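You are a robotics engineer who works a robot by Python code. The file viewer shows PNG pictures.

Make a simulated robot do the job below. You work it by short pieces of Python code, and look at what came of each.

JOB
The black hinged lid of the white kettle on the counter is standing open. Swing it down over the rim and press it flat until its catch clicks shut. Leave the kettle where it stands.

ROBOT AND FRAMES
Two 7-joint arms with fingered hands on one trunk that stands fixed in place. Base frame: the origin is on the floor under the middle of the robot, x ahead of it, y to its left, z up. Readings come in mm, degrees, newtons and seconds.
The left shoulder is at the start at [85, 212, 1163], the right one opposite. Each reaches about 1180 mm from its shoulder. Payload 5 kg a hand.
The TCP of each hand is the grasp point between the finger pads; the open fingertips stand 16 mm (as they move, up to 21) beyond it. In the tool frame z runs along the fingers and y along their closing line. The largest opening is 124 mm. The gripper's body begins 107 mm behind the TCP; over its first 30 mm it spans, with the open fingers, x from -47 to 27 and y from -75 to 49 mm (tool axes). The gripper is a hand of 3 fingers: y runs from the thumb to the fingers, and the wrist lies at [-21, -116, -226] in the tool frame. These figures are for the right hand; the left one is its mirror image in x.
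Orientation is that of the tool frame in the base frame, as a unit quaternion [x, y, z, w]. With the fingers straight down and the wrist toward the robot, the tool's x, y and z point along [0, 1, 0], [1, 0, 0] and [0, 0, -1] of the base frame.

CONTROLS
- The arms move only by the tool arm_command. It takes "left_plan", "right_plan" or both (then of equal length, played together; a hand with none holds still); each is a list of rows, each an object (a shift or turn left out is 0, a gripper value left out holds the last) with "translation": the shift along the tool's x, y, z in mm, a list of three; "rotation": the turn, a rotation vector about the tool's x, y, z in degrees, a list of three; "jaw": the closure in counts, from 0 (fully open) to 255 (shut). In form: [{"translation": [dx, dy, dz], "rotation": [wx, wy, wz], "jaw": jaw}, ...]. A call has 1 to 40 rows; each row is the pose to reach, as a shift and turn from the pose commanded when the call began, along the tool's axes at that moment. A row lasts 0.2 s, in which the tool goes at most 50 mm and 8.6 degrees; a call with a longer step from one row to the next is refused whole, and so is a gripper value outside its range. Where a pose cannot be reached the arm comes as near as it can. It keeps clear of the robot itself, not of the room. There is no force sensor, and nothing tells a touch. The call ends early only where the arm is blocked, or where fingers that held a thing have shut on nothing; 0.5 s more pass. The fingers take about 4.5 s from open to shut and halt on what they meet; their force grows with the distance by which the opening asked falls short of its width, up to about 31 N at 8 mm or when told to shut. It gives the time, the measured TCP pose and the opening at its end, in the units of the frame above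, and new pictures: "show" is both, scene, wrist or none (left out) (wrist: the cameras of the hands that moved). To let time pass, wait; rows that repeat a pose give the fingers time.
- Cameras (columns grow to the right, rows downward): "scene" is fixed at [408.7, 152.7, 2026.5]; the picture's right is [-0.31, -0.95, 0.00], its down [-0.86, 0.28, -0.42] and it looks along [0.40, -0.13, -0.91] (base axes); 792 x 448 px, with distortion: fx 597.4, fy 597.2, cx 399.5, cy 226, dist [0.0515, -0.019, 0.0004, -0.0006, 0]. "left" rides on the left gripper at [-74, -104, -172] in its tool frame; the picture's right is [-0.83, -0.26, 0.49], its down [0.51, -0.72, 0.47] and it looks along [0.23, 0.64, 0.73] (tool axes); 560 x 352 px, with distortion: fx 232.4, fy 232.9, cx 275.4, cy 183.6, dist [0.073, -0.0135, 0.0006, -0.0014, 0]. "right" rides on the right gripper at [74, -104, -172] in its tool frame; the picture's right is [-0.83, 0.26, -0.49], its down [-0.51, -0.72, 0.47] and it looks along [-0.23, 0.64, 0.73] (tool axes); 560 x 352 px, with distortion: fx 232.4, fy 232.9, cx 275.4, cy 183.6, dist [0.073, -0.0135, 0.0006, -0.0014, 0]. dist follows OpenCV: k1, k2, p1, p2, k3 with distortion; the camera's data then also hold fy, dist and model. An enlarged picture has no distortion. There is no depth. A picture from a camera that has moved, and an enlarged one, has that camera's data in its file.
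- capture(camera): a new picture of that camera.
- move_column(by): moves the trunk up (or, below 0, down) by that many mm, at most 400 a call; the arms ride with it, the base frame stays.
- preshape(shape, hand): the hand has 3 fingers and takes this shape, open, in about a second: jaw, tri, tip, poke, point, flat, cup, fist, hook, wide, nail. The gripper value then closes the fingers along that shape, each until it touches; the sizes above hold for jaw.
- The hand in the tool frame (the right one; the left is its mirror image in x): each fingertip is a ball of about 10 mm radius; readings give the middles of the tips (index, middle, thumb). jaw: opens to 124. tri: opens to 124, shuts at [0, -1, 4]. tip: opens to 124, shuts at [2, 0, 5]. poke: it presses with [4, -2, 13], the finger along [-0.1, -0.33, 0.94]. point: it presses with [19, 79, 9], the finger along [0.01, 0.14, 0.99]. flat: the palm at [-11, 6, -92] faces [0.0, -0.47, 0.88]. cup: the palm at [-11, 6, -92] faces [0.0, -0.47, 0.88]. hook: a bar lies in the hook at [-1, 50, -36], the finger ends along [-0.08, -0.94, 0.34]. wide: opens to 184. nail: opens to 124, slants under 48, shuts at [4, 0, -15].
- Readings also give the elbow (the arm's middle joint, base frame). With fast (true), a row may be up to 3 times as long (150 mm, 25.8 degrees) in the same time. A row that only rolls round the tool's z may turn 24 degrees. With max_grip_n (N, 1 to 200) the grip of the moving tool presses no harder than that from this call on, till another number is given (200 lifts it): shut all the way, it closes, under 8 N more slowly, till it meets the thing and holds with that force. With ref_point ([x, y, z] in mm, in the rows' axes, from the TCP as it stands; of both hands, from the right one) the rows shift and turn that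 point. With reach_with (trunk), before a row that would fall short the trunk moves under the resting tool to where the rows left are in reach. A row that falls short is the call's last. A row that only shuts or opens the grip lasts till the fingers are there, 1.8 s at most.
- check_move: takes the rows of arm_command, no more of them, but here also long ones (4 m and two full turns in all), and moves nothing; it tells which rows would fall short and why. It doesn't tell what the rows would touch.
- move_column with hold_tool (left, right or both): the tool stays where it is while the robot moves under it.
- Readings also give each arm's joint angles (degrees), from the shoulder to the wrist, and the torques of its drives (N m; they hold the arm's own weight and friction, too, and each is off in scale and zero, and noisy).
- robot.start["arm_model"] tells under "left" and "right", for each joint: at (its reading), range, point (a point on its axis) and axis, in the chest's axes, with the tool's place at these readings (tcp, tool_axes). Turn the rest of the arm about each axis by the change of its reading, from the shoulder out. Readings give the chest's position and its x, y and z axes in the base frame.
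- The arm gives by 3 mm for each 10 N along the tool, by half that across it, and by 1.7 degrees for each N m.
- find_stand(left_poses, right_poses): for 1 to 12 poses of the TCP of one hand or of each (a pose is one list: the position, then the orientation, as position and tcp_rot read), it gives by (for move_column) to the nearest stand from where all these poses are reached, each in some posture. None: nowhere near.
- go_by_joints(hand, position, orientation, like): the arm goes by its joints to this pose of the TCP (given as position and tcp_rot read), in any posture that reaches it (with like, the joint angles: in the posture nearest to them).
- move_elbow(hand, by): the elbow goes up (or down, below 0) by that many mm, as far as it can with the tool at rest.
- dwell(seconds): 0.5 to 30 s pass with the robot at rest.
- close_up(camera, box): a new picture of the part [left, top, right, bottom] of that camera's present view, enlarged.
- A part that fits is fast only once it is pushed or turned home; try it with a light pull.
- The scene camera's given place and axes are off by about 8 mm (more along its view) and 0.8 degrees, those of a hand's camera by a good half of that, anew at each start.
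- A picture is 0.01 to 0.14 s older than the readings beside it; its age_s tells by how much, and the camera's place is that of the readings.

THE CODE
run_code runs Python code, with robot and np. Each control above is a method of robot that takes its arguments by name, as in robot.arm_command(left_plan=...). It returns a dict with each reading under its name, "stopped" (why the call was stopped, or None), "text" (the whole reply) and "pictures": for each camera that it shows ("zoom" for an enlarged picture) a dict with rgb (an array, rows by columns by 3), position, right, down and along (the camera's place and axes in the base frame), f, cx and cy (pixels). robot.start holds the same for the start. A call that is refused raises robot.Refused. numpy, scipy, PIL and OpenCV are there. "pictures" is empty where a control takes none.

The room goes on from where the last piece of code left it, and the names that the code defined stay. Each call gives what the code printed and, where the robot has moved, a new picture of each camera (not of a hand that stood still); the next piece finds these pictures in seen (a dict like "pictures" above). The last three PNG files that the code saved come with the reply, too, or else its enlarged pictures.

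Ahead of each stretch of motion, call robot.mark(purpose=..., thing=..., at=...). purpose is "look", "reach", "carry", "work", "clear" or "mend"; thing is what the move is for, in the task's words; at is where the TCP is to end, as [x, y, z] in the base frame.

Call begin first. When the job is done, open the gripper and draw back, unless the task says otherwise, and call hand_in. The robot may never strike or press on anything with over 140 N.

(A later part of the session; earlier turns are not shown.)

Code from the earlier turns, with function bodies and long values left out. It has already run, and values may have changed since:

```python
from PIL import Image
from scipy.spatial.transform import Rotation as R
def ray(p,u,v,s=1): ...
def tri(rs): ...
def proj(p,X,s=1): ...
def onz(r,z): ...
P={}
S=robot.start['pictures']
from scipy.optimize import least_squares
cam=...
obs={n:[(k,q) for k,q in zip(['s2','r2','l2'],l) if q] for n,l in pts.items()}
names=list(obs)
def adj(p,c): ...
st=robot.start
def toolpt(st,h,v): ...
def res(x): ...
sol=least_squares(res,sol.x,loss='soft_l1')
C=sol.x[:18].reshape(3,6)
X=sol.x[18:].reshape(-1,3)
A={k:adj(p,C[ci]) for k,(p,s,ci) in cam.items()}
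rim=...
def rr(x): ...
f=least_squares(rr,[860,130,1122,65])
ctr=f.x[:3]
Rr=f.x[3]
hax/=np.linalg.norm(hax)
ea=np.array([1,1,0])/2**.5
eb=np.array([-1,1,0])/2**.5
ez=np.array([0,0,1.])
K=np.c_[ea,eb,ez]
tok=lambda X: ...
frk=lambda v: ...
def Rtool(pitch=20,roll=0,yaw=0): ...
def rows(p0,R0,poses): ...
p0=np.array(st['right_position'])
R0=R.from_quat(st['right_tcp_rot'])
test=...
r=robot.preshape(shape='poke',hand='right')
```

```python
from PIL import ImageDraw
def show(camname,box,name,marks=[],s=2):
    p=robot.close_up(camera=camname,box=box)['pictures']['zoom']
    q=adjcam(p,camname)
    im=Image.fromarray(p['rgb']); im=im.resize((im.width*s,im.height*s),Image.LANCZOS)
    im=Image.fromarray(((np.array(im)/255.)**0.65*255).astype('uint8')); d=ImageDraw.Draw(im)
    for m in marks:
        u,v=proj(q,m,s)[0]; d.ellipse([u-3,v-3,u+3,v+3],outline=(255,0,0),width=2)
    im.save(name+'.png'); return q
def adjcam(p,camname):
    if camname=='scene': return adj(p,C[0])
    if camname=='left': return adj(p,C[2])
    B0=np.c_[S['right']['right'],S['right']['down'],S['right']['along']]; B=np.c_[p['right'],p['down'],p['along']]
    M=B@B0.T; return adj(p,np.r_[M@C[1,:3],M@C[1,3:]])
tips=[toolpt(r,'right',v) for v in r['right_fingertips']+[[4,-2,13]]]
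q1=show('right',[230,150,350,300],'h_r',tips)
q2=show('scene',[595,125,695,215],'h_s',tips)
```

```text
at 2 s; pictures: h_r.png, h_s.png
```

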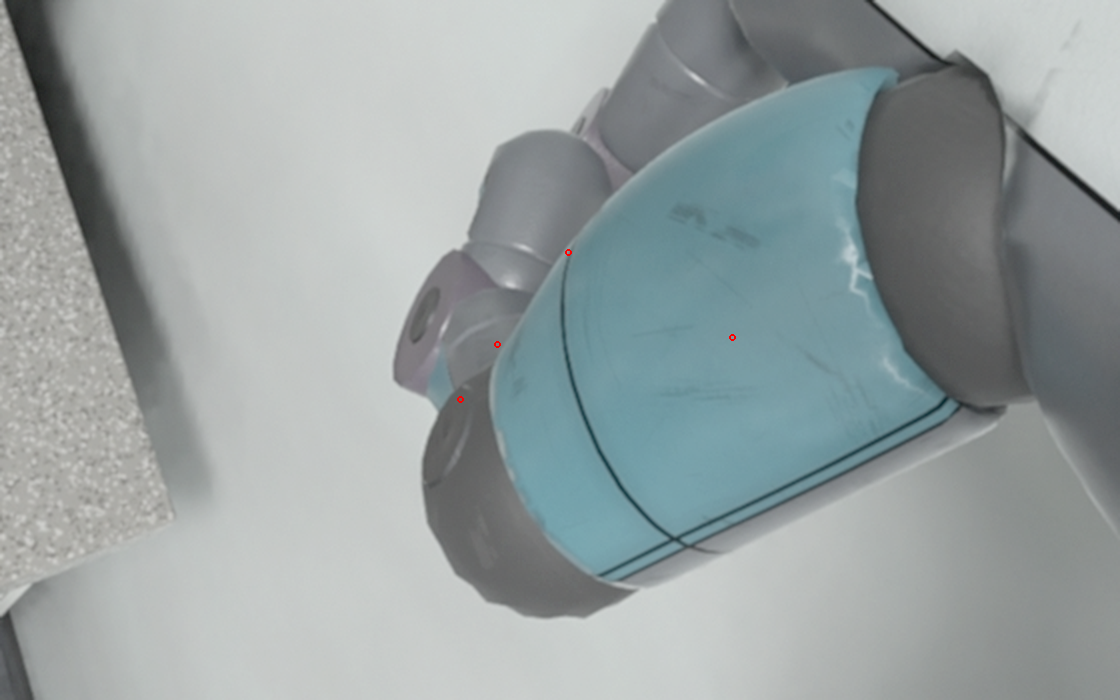

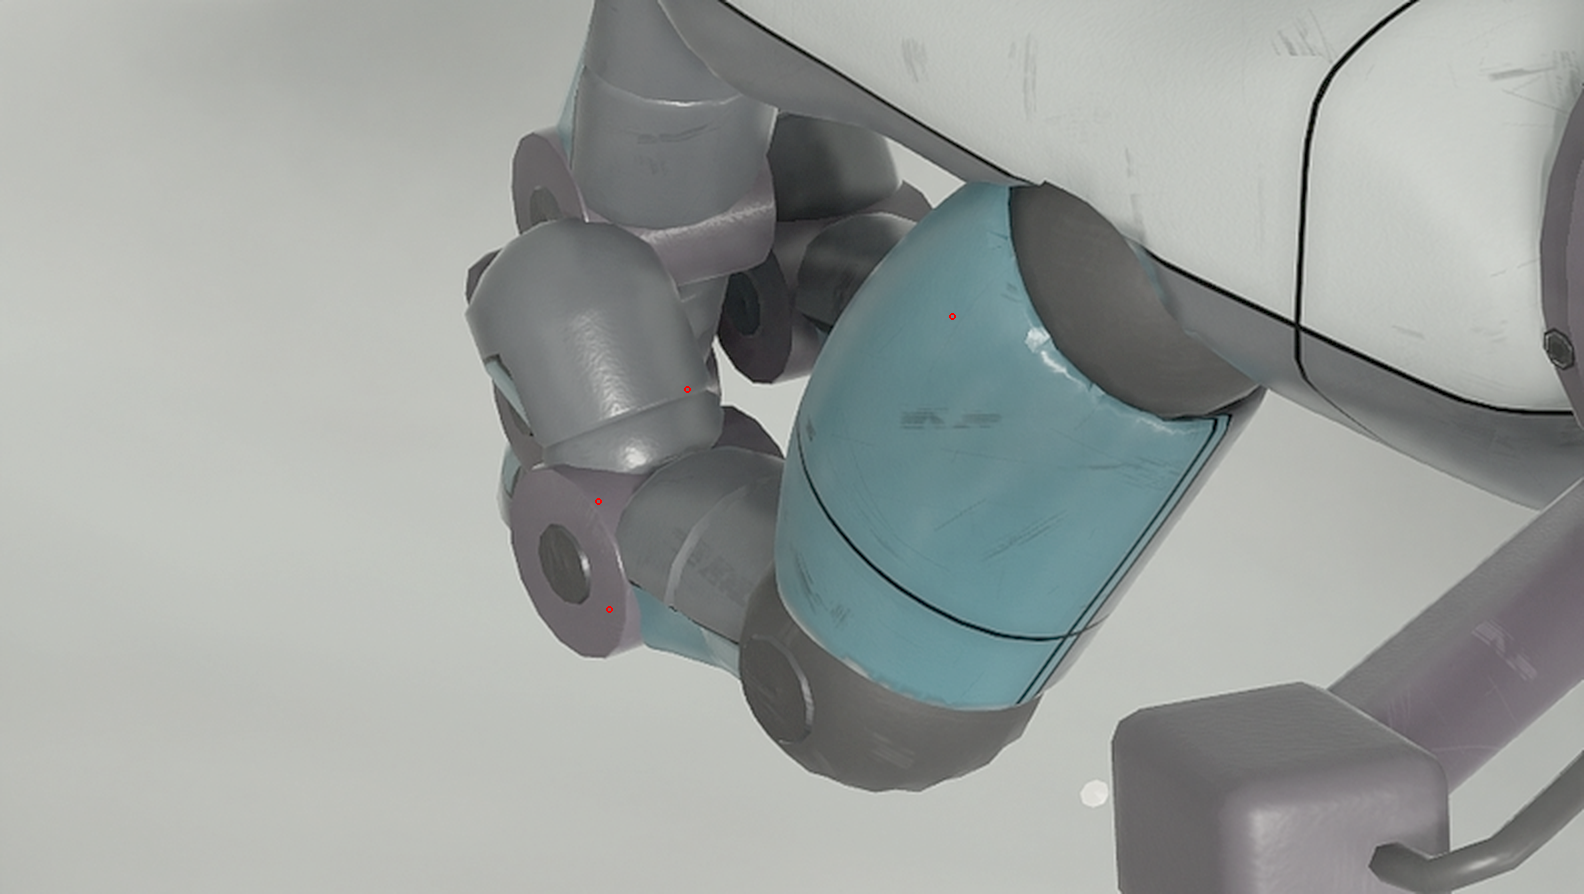

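```python
from scipy.spatial.transform import Slerp
cur=r
tipv=np.array([2.6,9.1,6.0])
def tcp_for(tipk,Rt): return frk(tipk)-Rt.apply(tipv)
def pose(st): return np.array(st['right_position']),R.from_quat(st['right_tcp_rot'])
def rep(st):
    print('stopped',st['stopped'],'t',st['time'])
    print('tip k',tok(toolpt(st,'right',st['right_fingertips'][0])),'tips',st['right_fingertips'])
    print('joints',st['right_joint angles'],'tq',st['right_joint torques'],'elbow k',tok(st['right_elbow']),'left',st['left_position'])
p0,R0=pose(cur); Rt=Rtool(20,5,-5)
t0=tok(p0+R0.apply(tipv)); t1=np.array([-31,-80,97.])
c1=np.array([-130,-88,175.])
N=14; sl=Slerp([0,1],R.concatenate([R0,Rt])); ps=[]
for i in range(1,N+1):
    u=i/N; s=u*u*(3-2*u)
    t=(1-s)**2*t0+2*s*(1-s)*c1+s*s*t1
    ps.append((tcp_for(t,sl(s)),sl(s)))
print(np.linalg.norm(np.diff([p0]+[p for p,_ in ps],axis=0),axis=1))
plan=rows(p0,R0,ps)
ck=robot.check_move(right_plan=plan)['text']; print(ck)
if ck.startswith('every row'):
    robot.mark(purpose='reach',thing='black hinged lid of the kettle',at=ps[-1][0].tolist())
    cur=robot.arm_command(right_plan=plan); rep(cur); cmd=ps[-1]
```

```text
[ 7.7 21.3 31.7 38.9 42.9 44.1 42.9 39.7 35.2 29.7 23.7 17.3 10.8  3.7]
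every row is in reach
right fingertips at the last pose, as now bent (base frame): [[893.0, 55.0, 1217.0], [882.0, 20.0, 1264.0], [869.0, 44.0, 1262.0]]
stopped None t 4.8
tip k [-39.1 -78.3  95.3] tips [[4.0, 1.1, 4.7], [-13.5, -4.8, -56.4], [7.2, -3.8, -49.4]]
joints [124.8, 28.4, -65.1, 84.3, -102.8, 60.9, -160.2] tq [43.25, 1.13, 20.93, -0.1, -0.37, -1.57, -0.14] elbow k [-625.1 -145.3   77.1] left [581.8, 355.5, 1357.7]
at 5 s; pictures: scene, right
```

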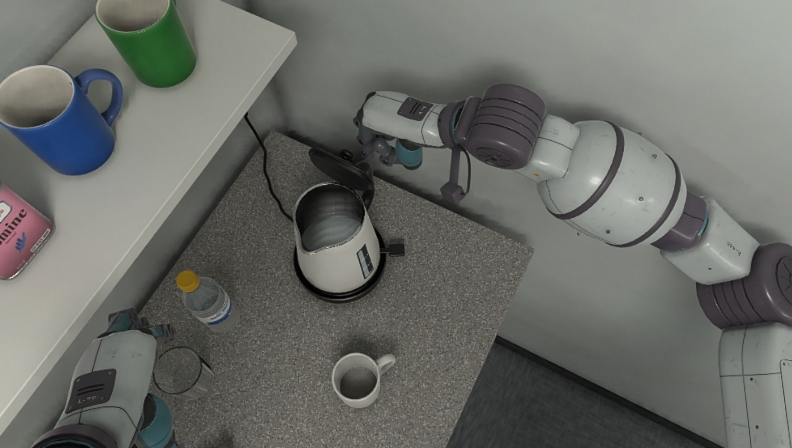

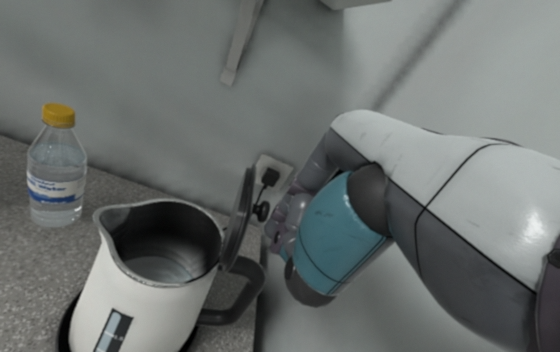

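```python
tipv=np.array(cur['right_fingertips'][0])
rimpts=[frk([Rr*np.cos(t),Rr*np.sin(t),0]) for t in np.linspace(0,2*np.pi,24,endpoint=False)]
mk=[toolpt(cur,'right',tipv)]+[P[n] for n in('spout','plugL','plugR','lidL','lidR','knob')]+rimpts
q1=show('right',[80,150,320,300],'h_r',mk)
q2=show('scene',[285,115,435,255],'h_s',mk)
q3=show('left',[335,10,475,145],'h_l',mk)
```

```text
at 5 s; pictures: h_r.png, h_s.png, h_l.png
```

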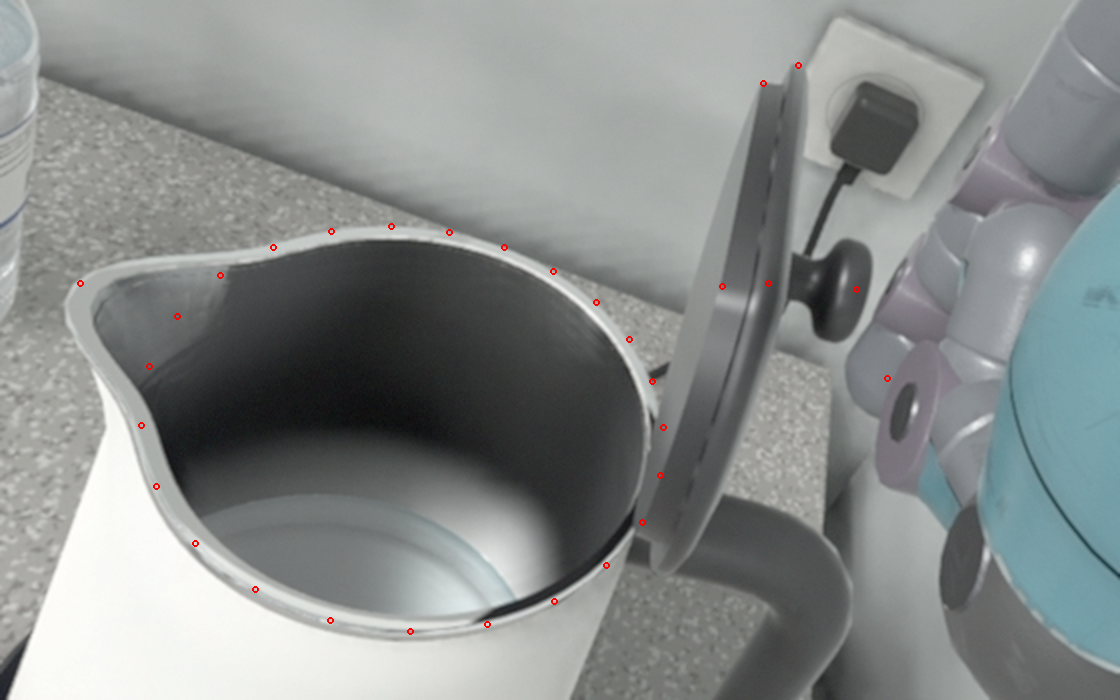

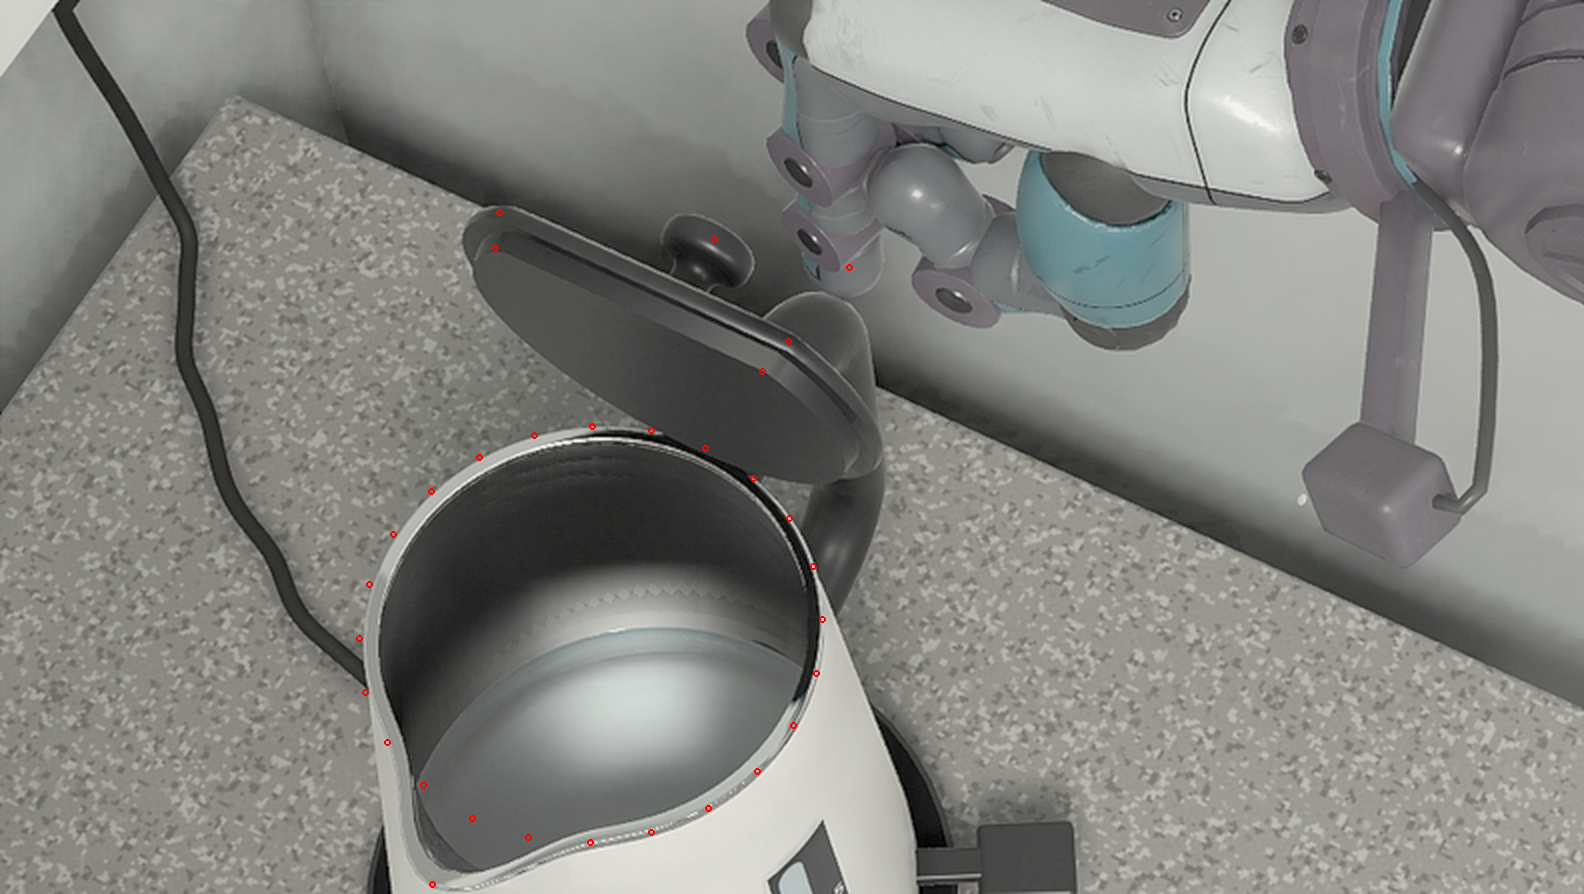

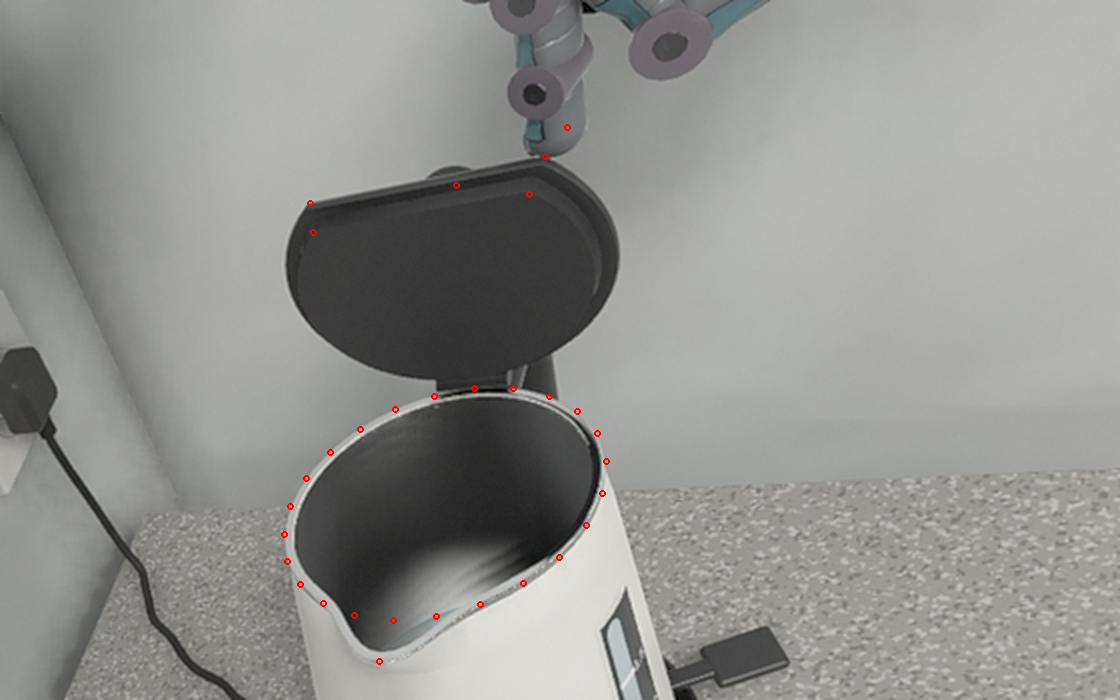

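```python
def arc(th,rr=88,n=14,a=-32):
    t=np.radians(th); return np.array([a,-61+rr*np.cos(t)-n*np.sin(t),3+rr*np.sin(t)+n*np.cos(t)])
path=[np.array([-36,-73,94.]),np.array([-33,-65.5,92.5])]+[arc(t) for t in (78,71,63,55,47,39,31,23.5,17,11.5,7,3.5,1.2,0)]
ps=[(tcp_for(t,Rt),Rt) for t in path]
plan=rows(*cmd,ps)
ck=robot.check_move(right_plan=plan)['text']; print(ck)
if ck.startswith('every row'):
    robot.mark(purpose='work',thing='black hinged lid of the kettle',at=ps[-1][0].tolist())
    cur=robot.arm_command(right_plan=plan); rep(cur); cmd=ps[-1]
    print('cmd tcp k',tok(cmd[0]),'meas',tok(cur['right_position']))
    mk=[toolpt(cur,'right',cur['right_fingertips'][0]),P['spout']]+rimpts
    q1=show('right',[170,140,370,290],'h_r',mk)
    q2=show('scene',[275,140,415,280],'h_s',mk)
    q3=show('left',[335,45,445,145],'h_l',mk)
```

```text
every row is in reach
right fingertips at the last pose, as now bent (base frame): [[817.0, 130.0, 1138.0], [812.0, 97.0, 1191.0], [800.0, 115.0, 1187.0]]
stopped None t 8.4
tip k [-31.9  26.6  19.6] tips [[3.7, 1.6, 4.3], [-13.5, -4.8, -56.4], [7.2, -3.8, -49.4]]
joints [121.1, 27.3, -70.0, 97.5, -114.9, 58.7, -143.5] tq [39.16, 0.14, 20.52, -1.36, -0.63, -1.01, -0.25] elbow k [-612.6 -144.1   47.3] left [581.4, 355.2, 1358.0]
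cmd tcp k [-35.   22.9  20.7] meas [-35.2  22.9  22.8]
at 8 s; pictures: scene, right, h_r.png, h_s.png, h_l.png
```

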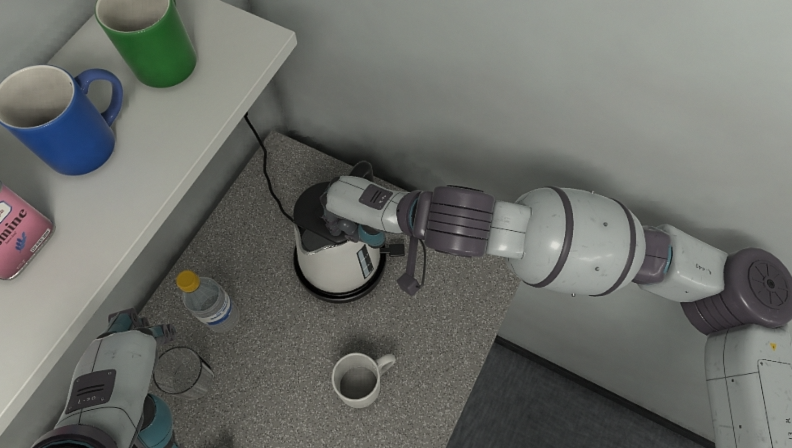

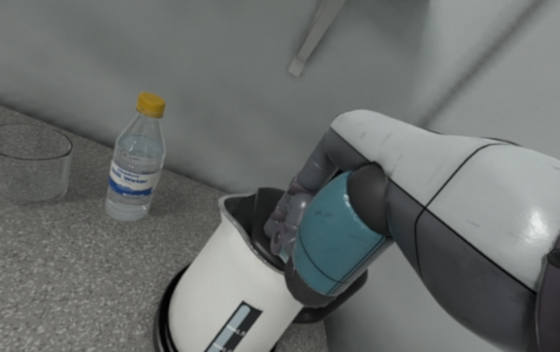

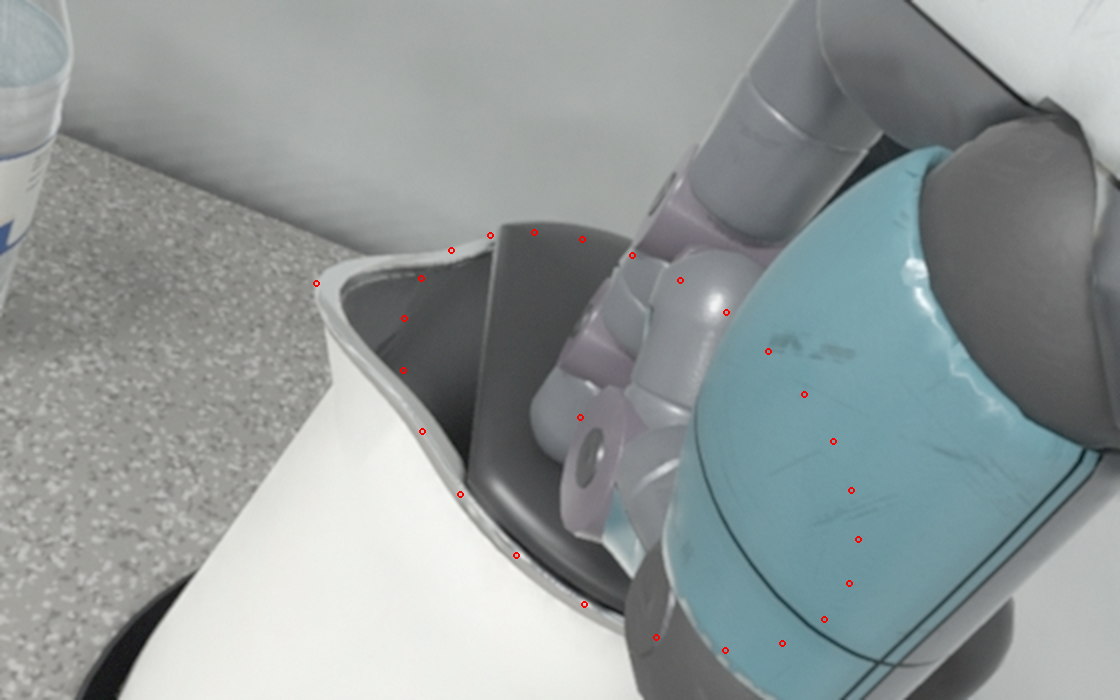

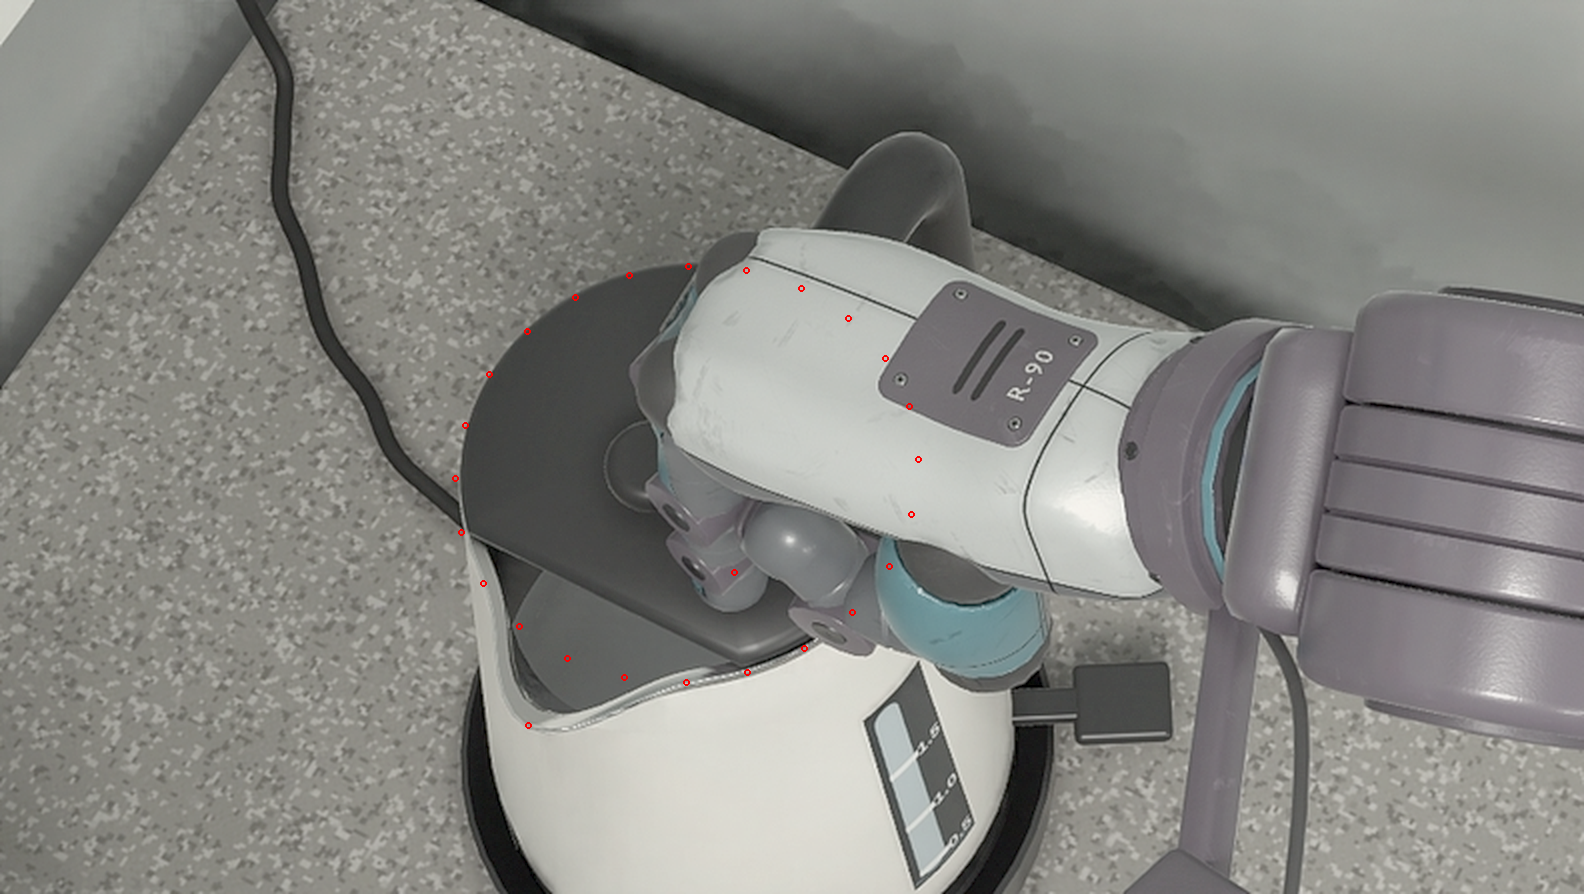

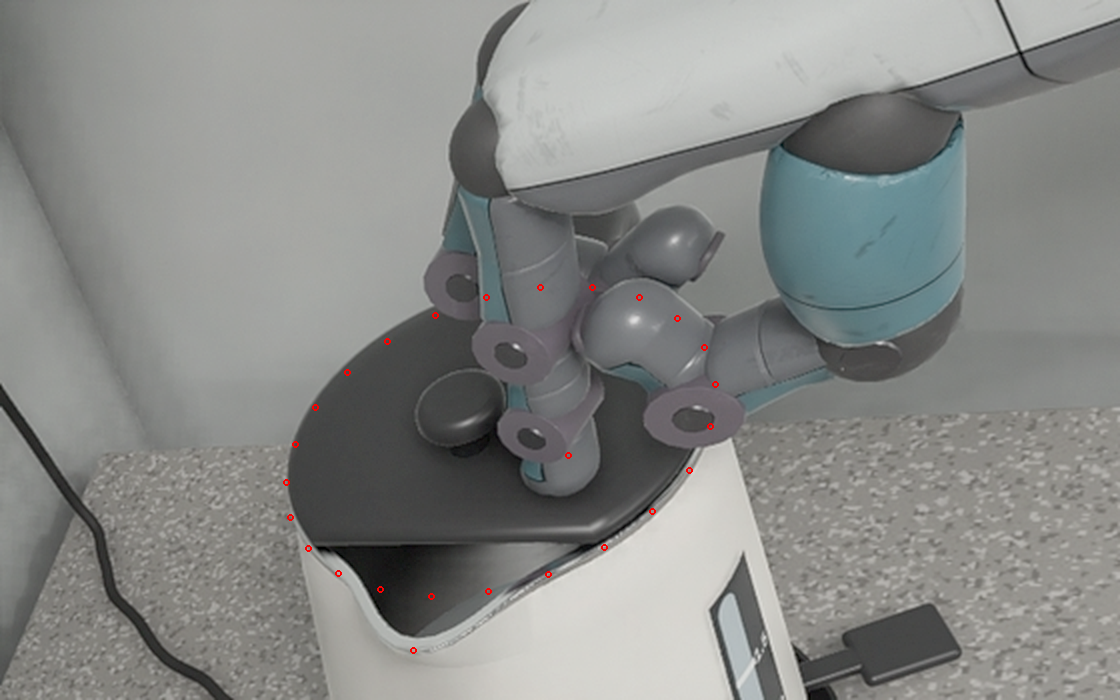

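```python
def jac(st):
    m=robot.start['arm_model']['right']; q=np.radians(np.array(st['right_joint angles'])-m['at'])
    pts_=np.array(m['point']+[m['tcp']],float); ax=np.array(m['axis'],float)
    for i in range(7):
        Ri=R.from_rotvec(ax[i]*q[i]); pts_[i+1:]=pts_[i]+Ri.apply(pts_[i+1:]-pts_[i])
        if i<6: ax[i+1:]=Ri.apply(ax[i+1:])
    Cx=np.array(st['chest axes']).T
    return np.array([Cx@np.cross(ax[i],pts_[7]-pts_[i])/1000 for i in range(7)]),Cx@pts_[7]+st['chest position']
def edge(): return robot.close_up(camera='left',box=[345,95,425,145])['pictures']['zoom']
def big(p,s=2): 
    im=Image.fromarray(p['rgb']); im=im.resize((im.width*s,im.height*s),Image.LANCZOS); return ((np.array(im)/255.)**0.6*255).astype('uint8')
e0=edge(); touch=cur
ps=[(tcp_for(arc(0)-[0,0,d],Rt),Rt) for d in (2,4,6)]
robot.mark(purpose='work',thing='black hinged lid of the kettle',at=ps[-1][0].tolist())
cur=robot.arm_command(right_plan=rows(*cmd,ps)); rep(cur); cmd=ps[-1]
print('cmd tcp k',tok(cmd[0]),'meas',tok(cur['right_position']))
J,pp=jac(cur); print(pp,cur['right_position'])
print('dF',np.linalg.lstsq(J,np.array(cur['right_joint torques'])-touch['right_joint torques'],rcond=None)[0]@K)
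e1=edge()
Image.fromarray(np.vstack([big(e0),big(e1)])).save('cmp.png')
mk=[toolpt(cur,'right',cur['right_fingertips'][0]),P['spout']]+rimpts
q1=show('right',[170,140,370,290],'h_r',mk)
q2=show('scene',[275,140,415,280],'h_s',mk)
```

```text
stopped None t 9.4
tip k [-33.2  27.7  18.3] tips [[3.7, 1.6, 4.3], [-13.5, -4.8, -56.4], [7.9, -4.6, -50.3]]
joints [120.8, 27.5, -70.0, 97.9, -115.3, 58.4, -143.3] tq [34.8, 1.42, 16.01, -1.62, 0.0, 0.44, -0.47] elbow k [-612.8 -141.4   43.6] left [581.2, 356.1, 1359.7]
cmd tcp k [-35.   22.9  14.7] meas [-36.5  24.   21.5]
[ 816.2  125.2 1140.5] [816.4, 124.8, 1141.7]
dF [-2.3 -0.8 -6.4]
at 9 s; pictures: scene, cmp.png, h_r.png, h_s.png
```

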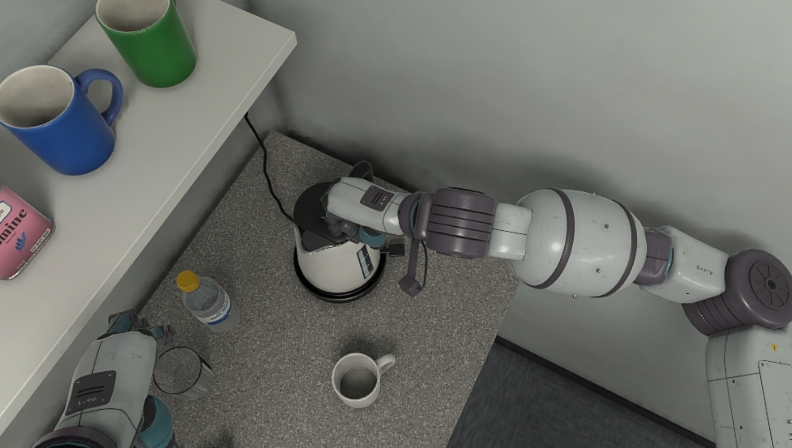

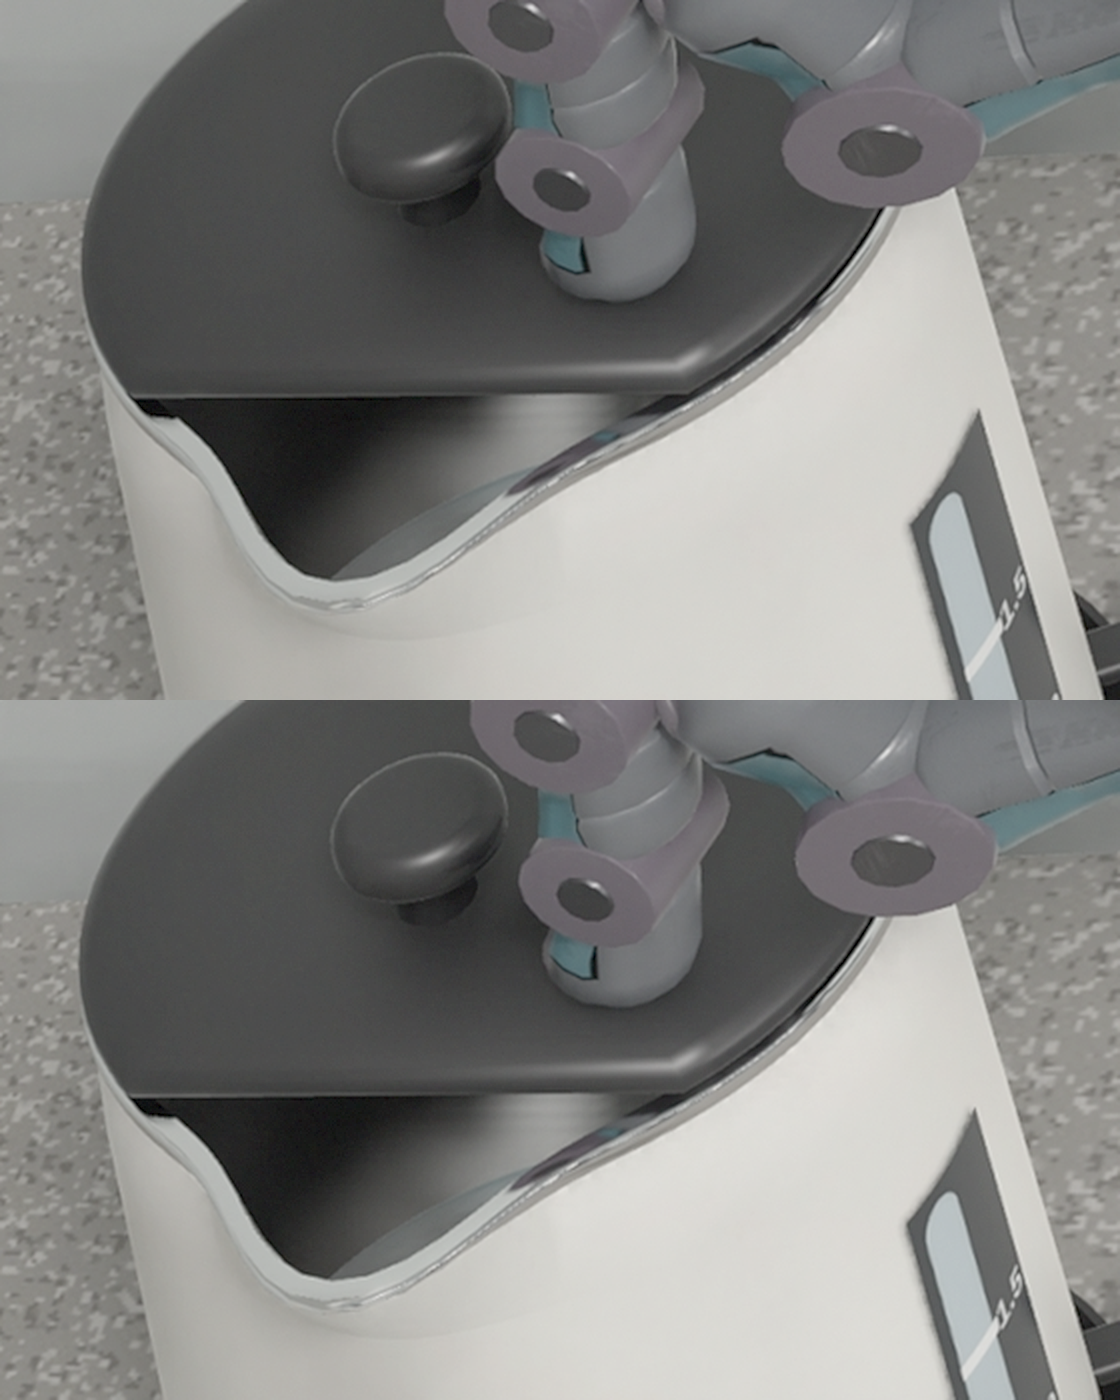

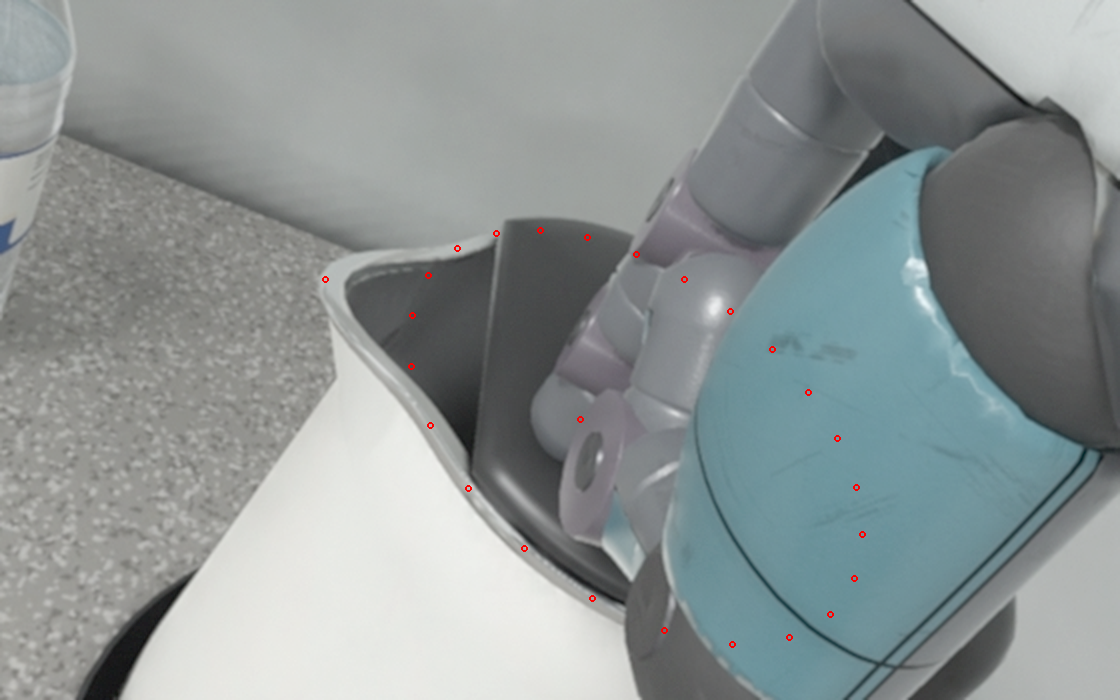

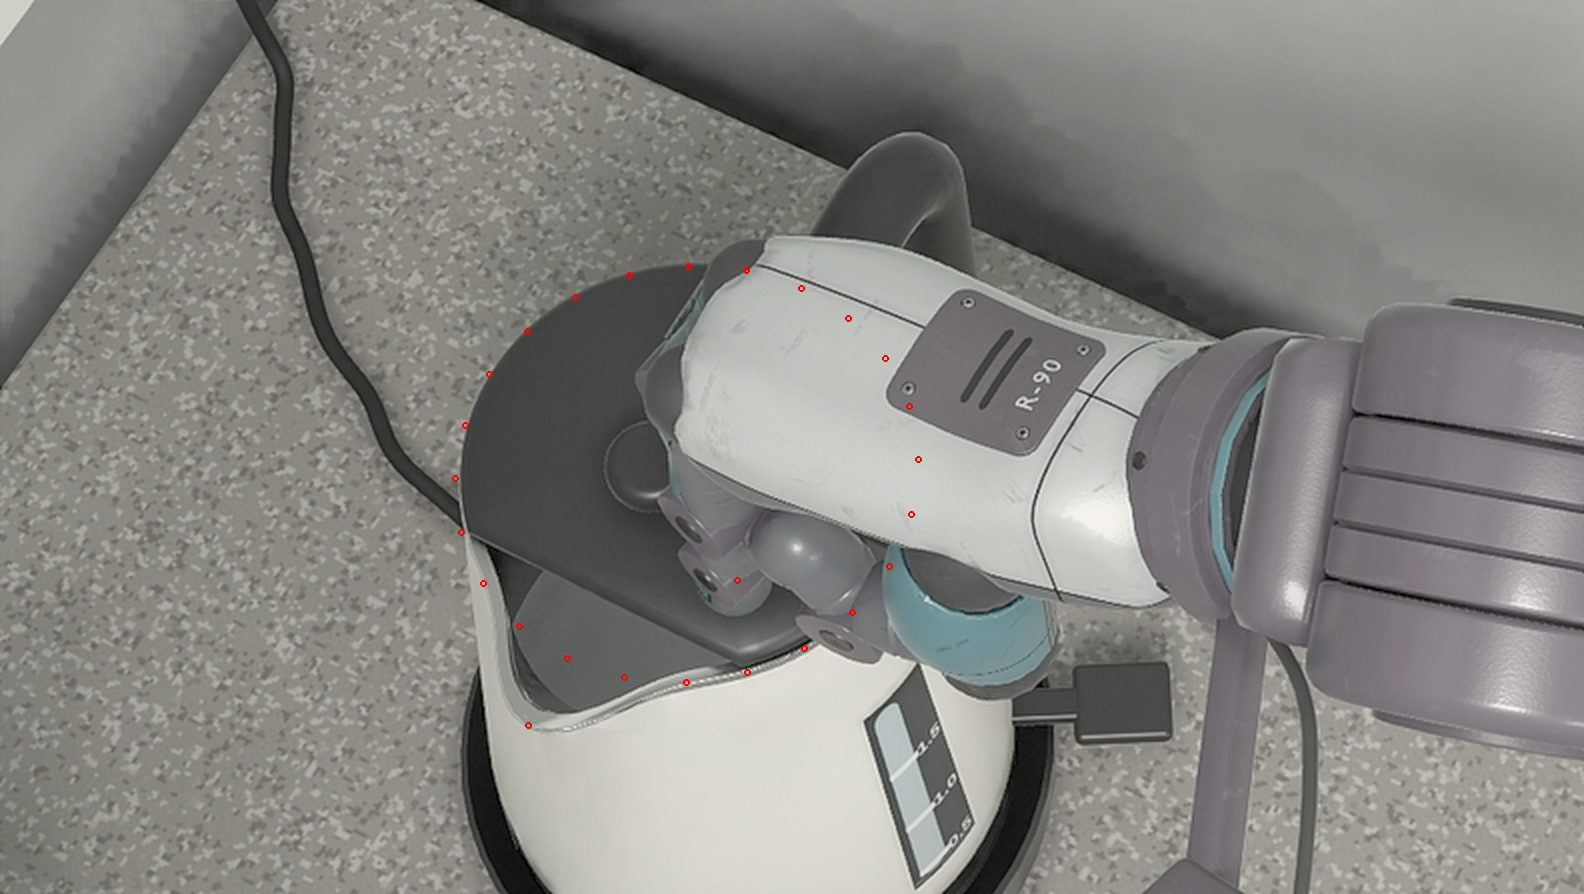

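```python
ql=adjcam(e1,'left')
for n,(a,b,c) in {'L':[(470,538),(505,221),(127,397)],'R':[(742,665),(474,474),(688,393)],'spout':[(535,728),(324,290),(320,605)]}.items():
    x,e=tri([ray(q2,*a,2),ray(q1,*b,2),ray(ql,*c,2)]); print(n,tok(x),e)
g1=show('right',[235,222,300,280],'g_r')
g2=show('right',[225,170,290,215],'g_r2')
g3=show('scene',[285,185,365,260],'g_s')
```

```text
L [38.7 44.4  6.2] [1.1 1.5 1.3]
R [-41.   42.5   2.7] [0.3 0.3 0.1]
spout [-0.8 79.9 -0.8] [1.3 0.7 1.9]
at 9 s; pictures: g_r.png, g_r2.png, g_s.png
```

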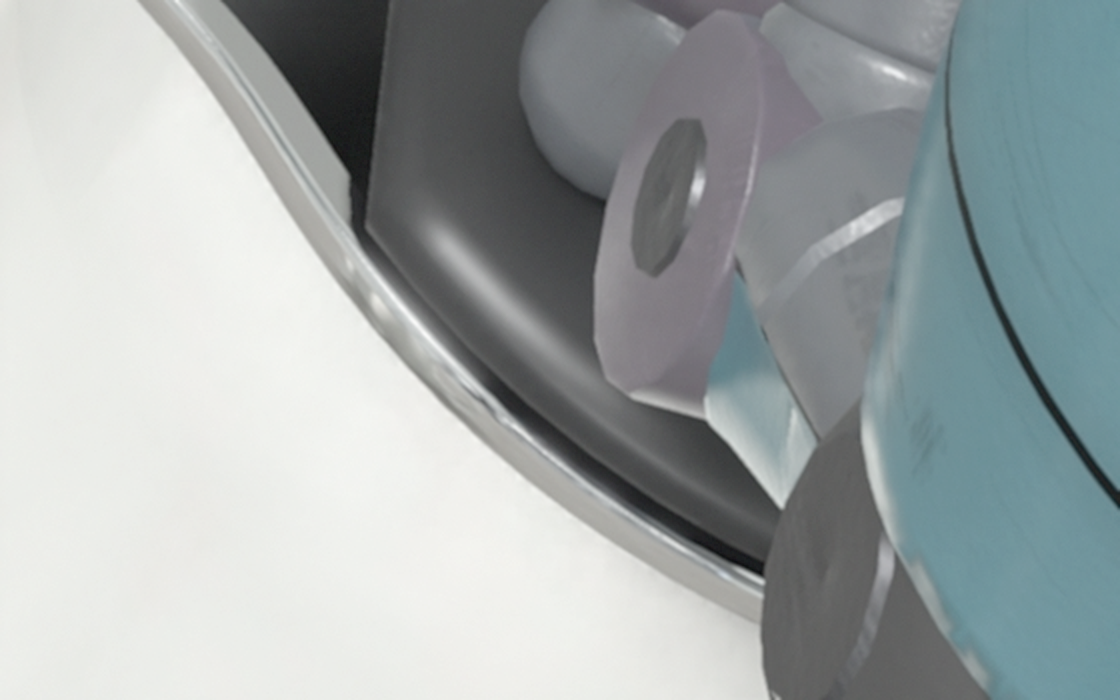

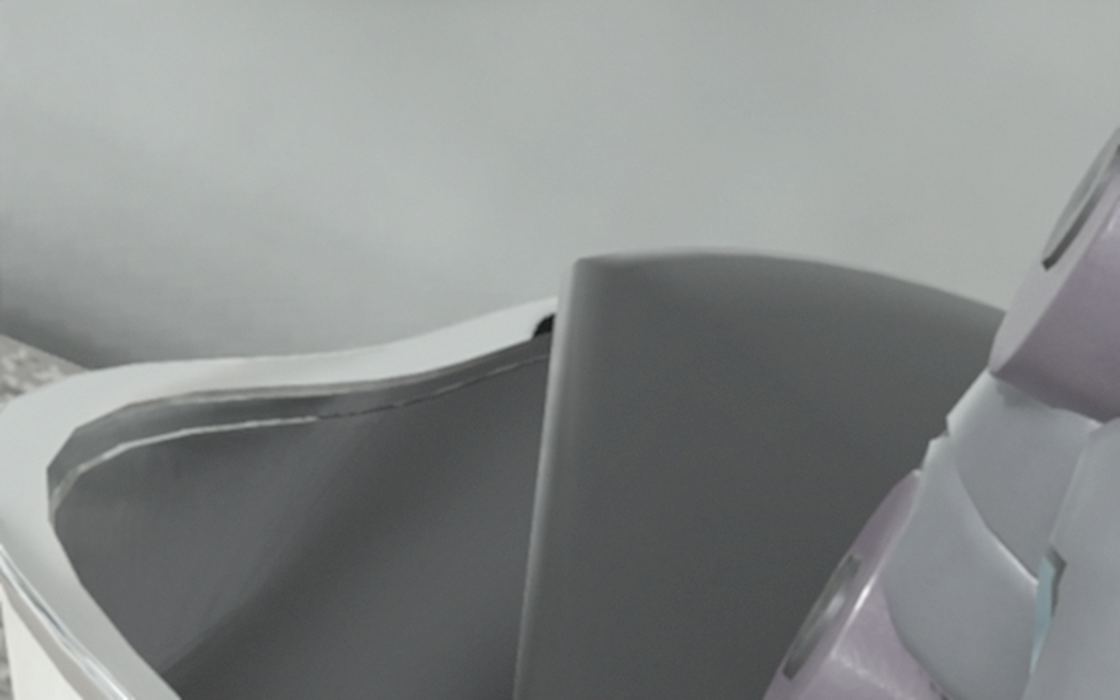

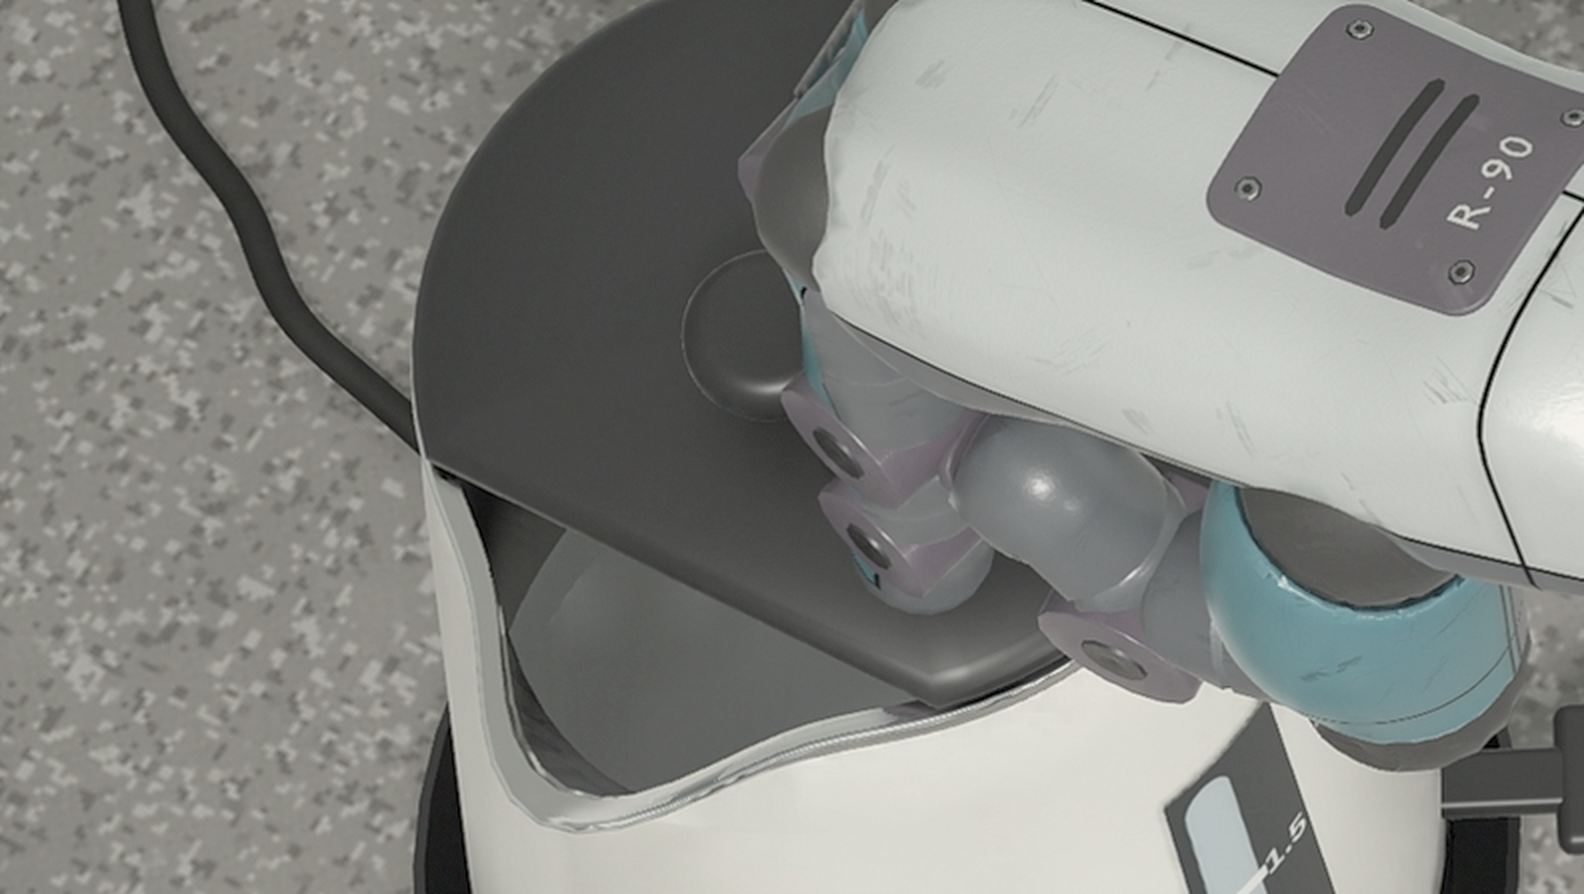

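```python
t0=arc(0)-[0,0,6]; c1=np.array([-32,27,95.]); t1=np.array([-170,15,160.]); N=10; ps=[]
for i in range(1,N+1):
    u=i/N; s=u*u*(3-2*u); ps.append((tcp_for((1-s)**2*t0+2*s*(1-s)*c1+s*s*t1,Rt),Rt))
plan=rows(*cmd,ps)
pressed=robot.close_up(camera='scene',box=[285,165,385,265])['pictures']['zoom']
ck=robot.check_move(right_plan=plan)['text']; print(ck)
if ck.startswith('every row'):
    robot.mark(purpose='clear',thing='black hinged lid of the kettle',at=ps[-1][0].tolist())
    cur=robot.arm_command(right_plan=plan); rep(cur); cmd=ps[-1]
    e2=edge(); Image.fromarray(np.vstack([big(e1),big(e2)])).save('cmp.png')
    free=robot.close_up(camera='scene',box=[285,165,385,265])['pictures']['zoom']
    Image.fromarray(np.hstack([big(pressed)[:,330:1250],big(free)[:,330:1250]])).save('cmp_s.png')
    pr=robot.capture(camera='right')['pictures']['right']; u,v=proj(pr,frk([0,0,0]))[0]
    q1=show('right',[int(u-80),int(v-55),int(u+80),int(v+55)],'h_r')
```

```text
every row is in reach
right fingertips at the last pose, as now bent (base frame): [[729.0, 24.0, 1282.0], [723.0, -9.0, 1334.0], [710.0, 8.0, 1330.0]]
stopped None t 11.8
tip k [-171.7   17.4  160.8] tips [[5.0, 0.7, 3.6], [-13.5, -4.8, -56.4], [9.7, -3.6, -50.5]]
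joints [129.4, 38.3, -61.3, 106.9, -100.9, 69.4, -144.8] tq [36.11, -1.2, 19.13, -4.41, -0.64, -1.28, -0.19] elbow k [-707.4 -165.1  107.7] left [582.1, 356.0, 1356.3]
at 12 s; pictures: scene, right, cmp.png, cmp_s.png, h_r.png
```

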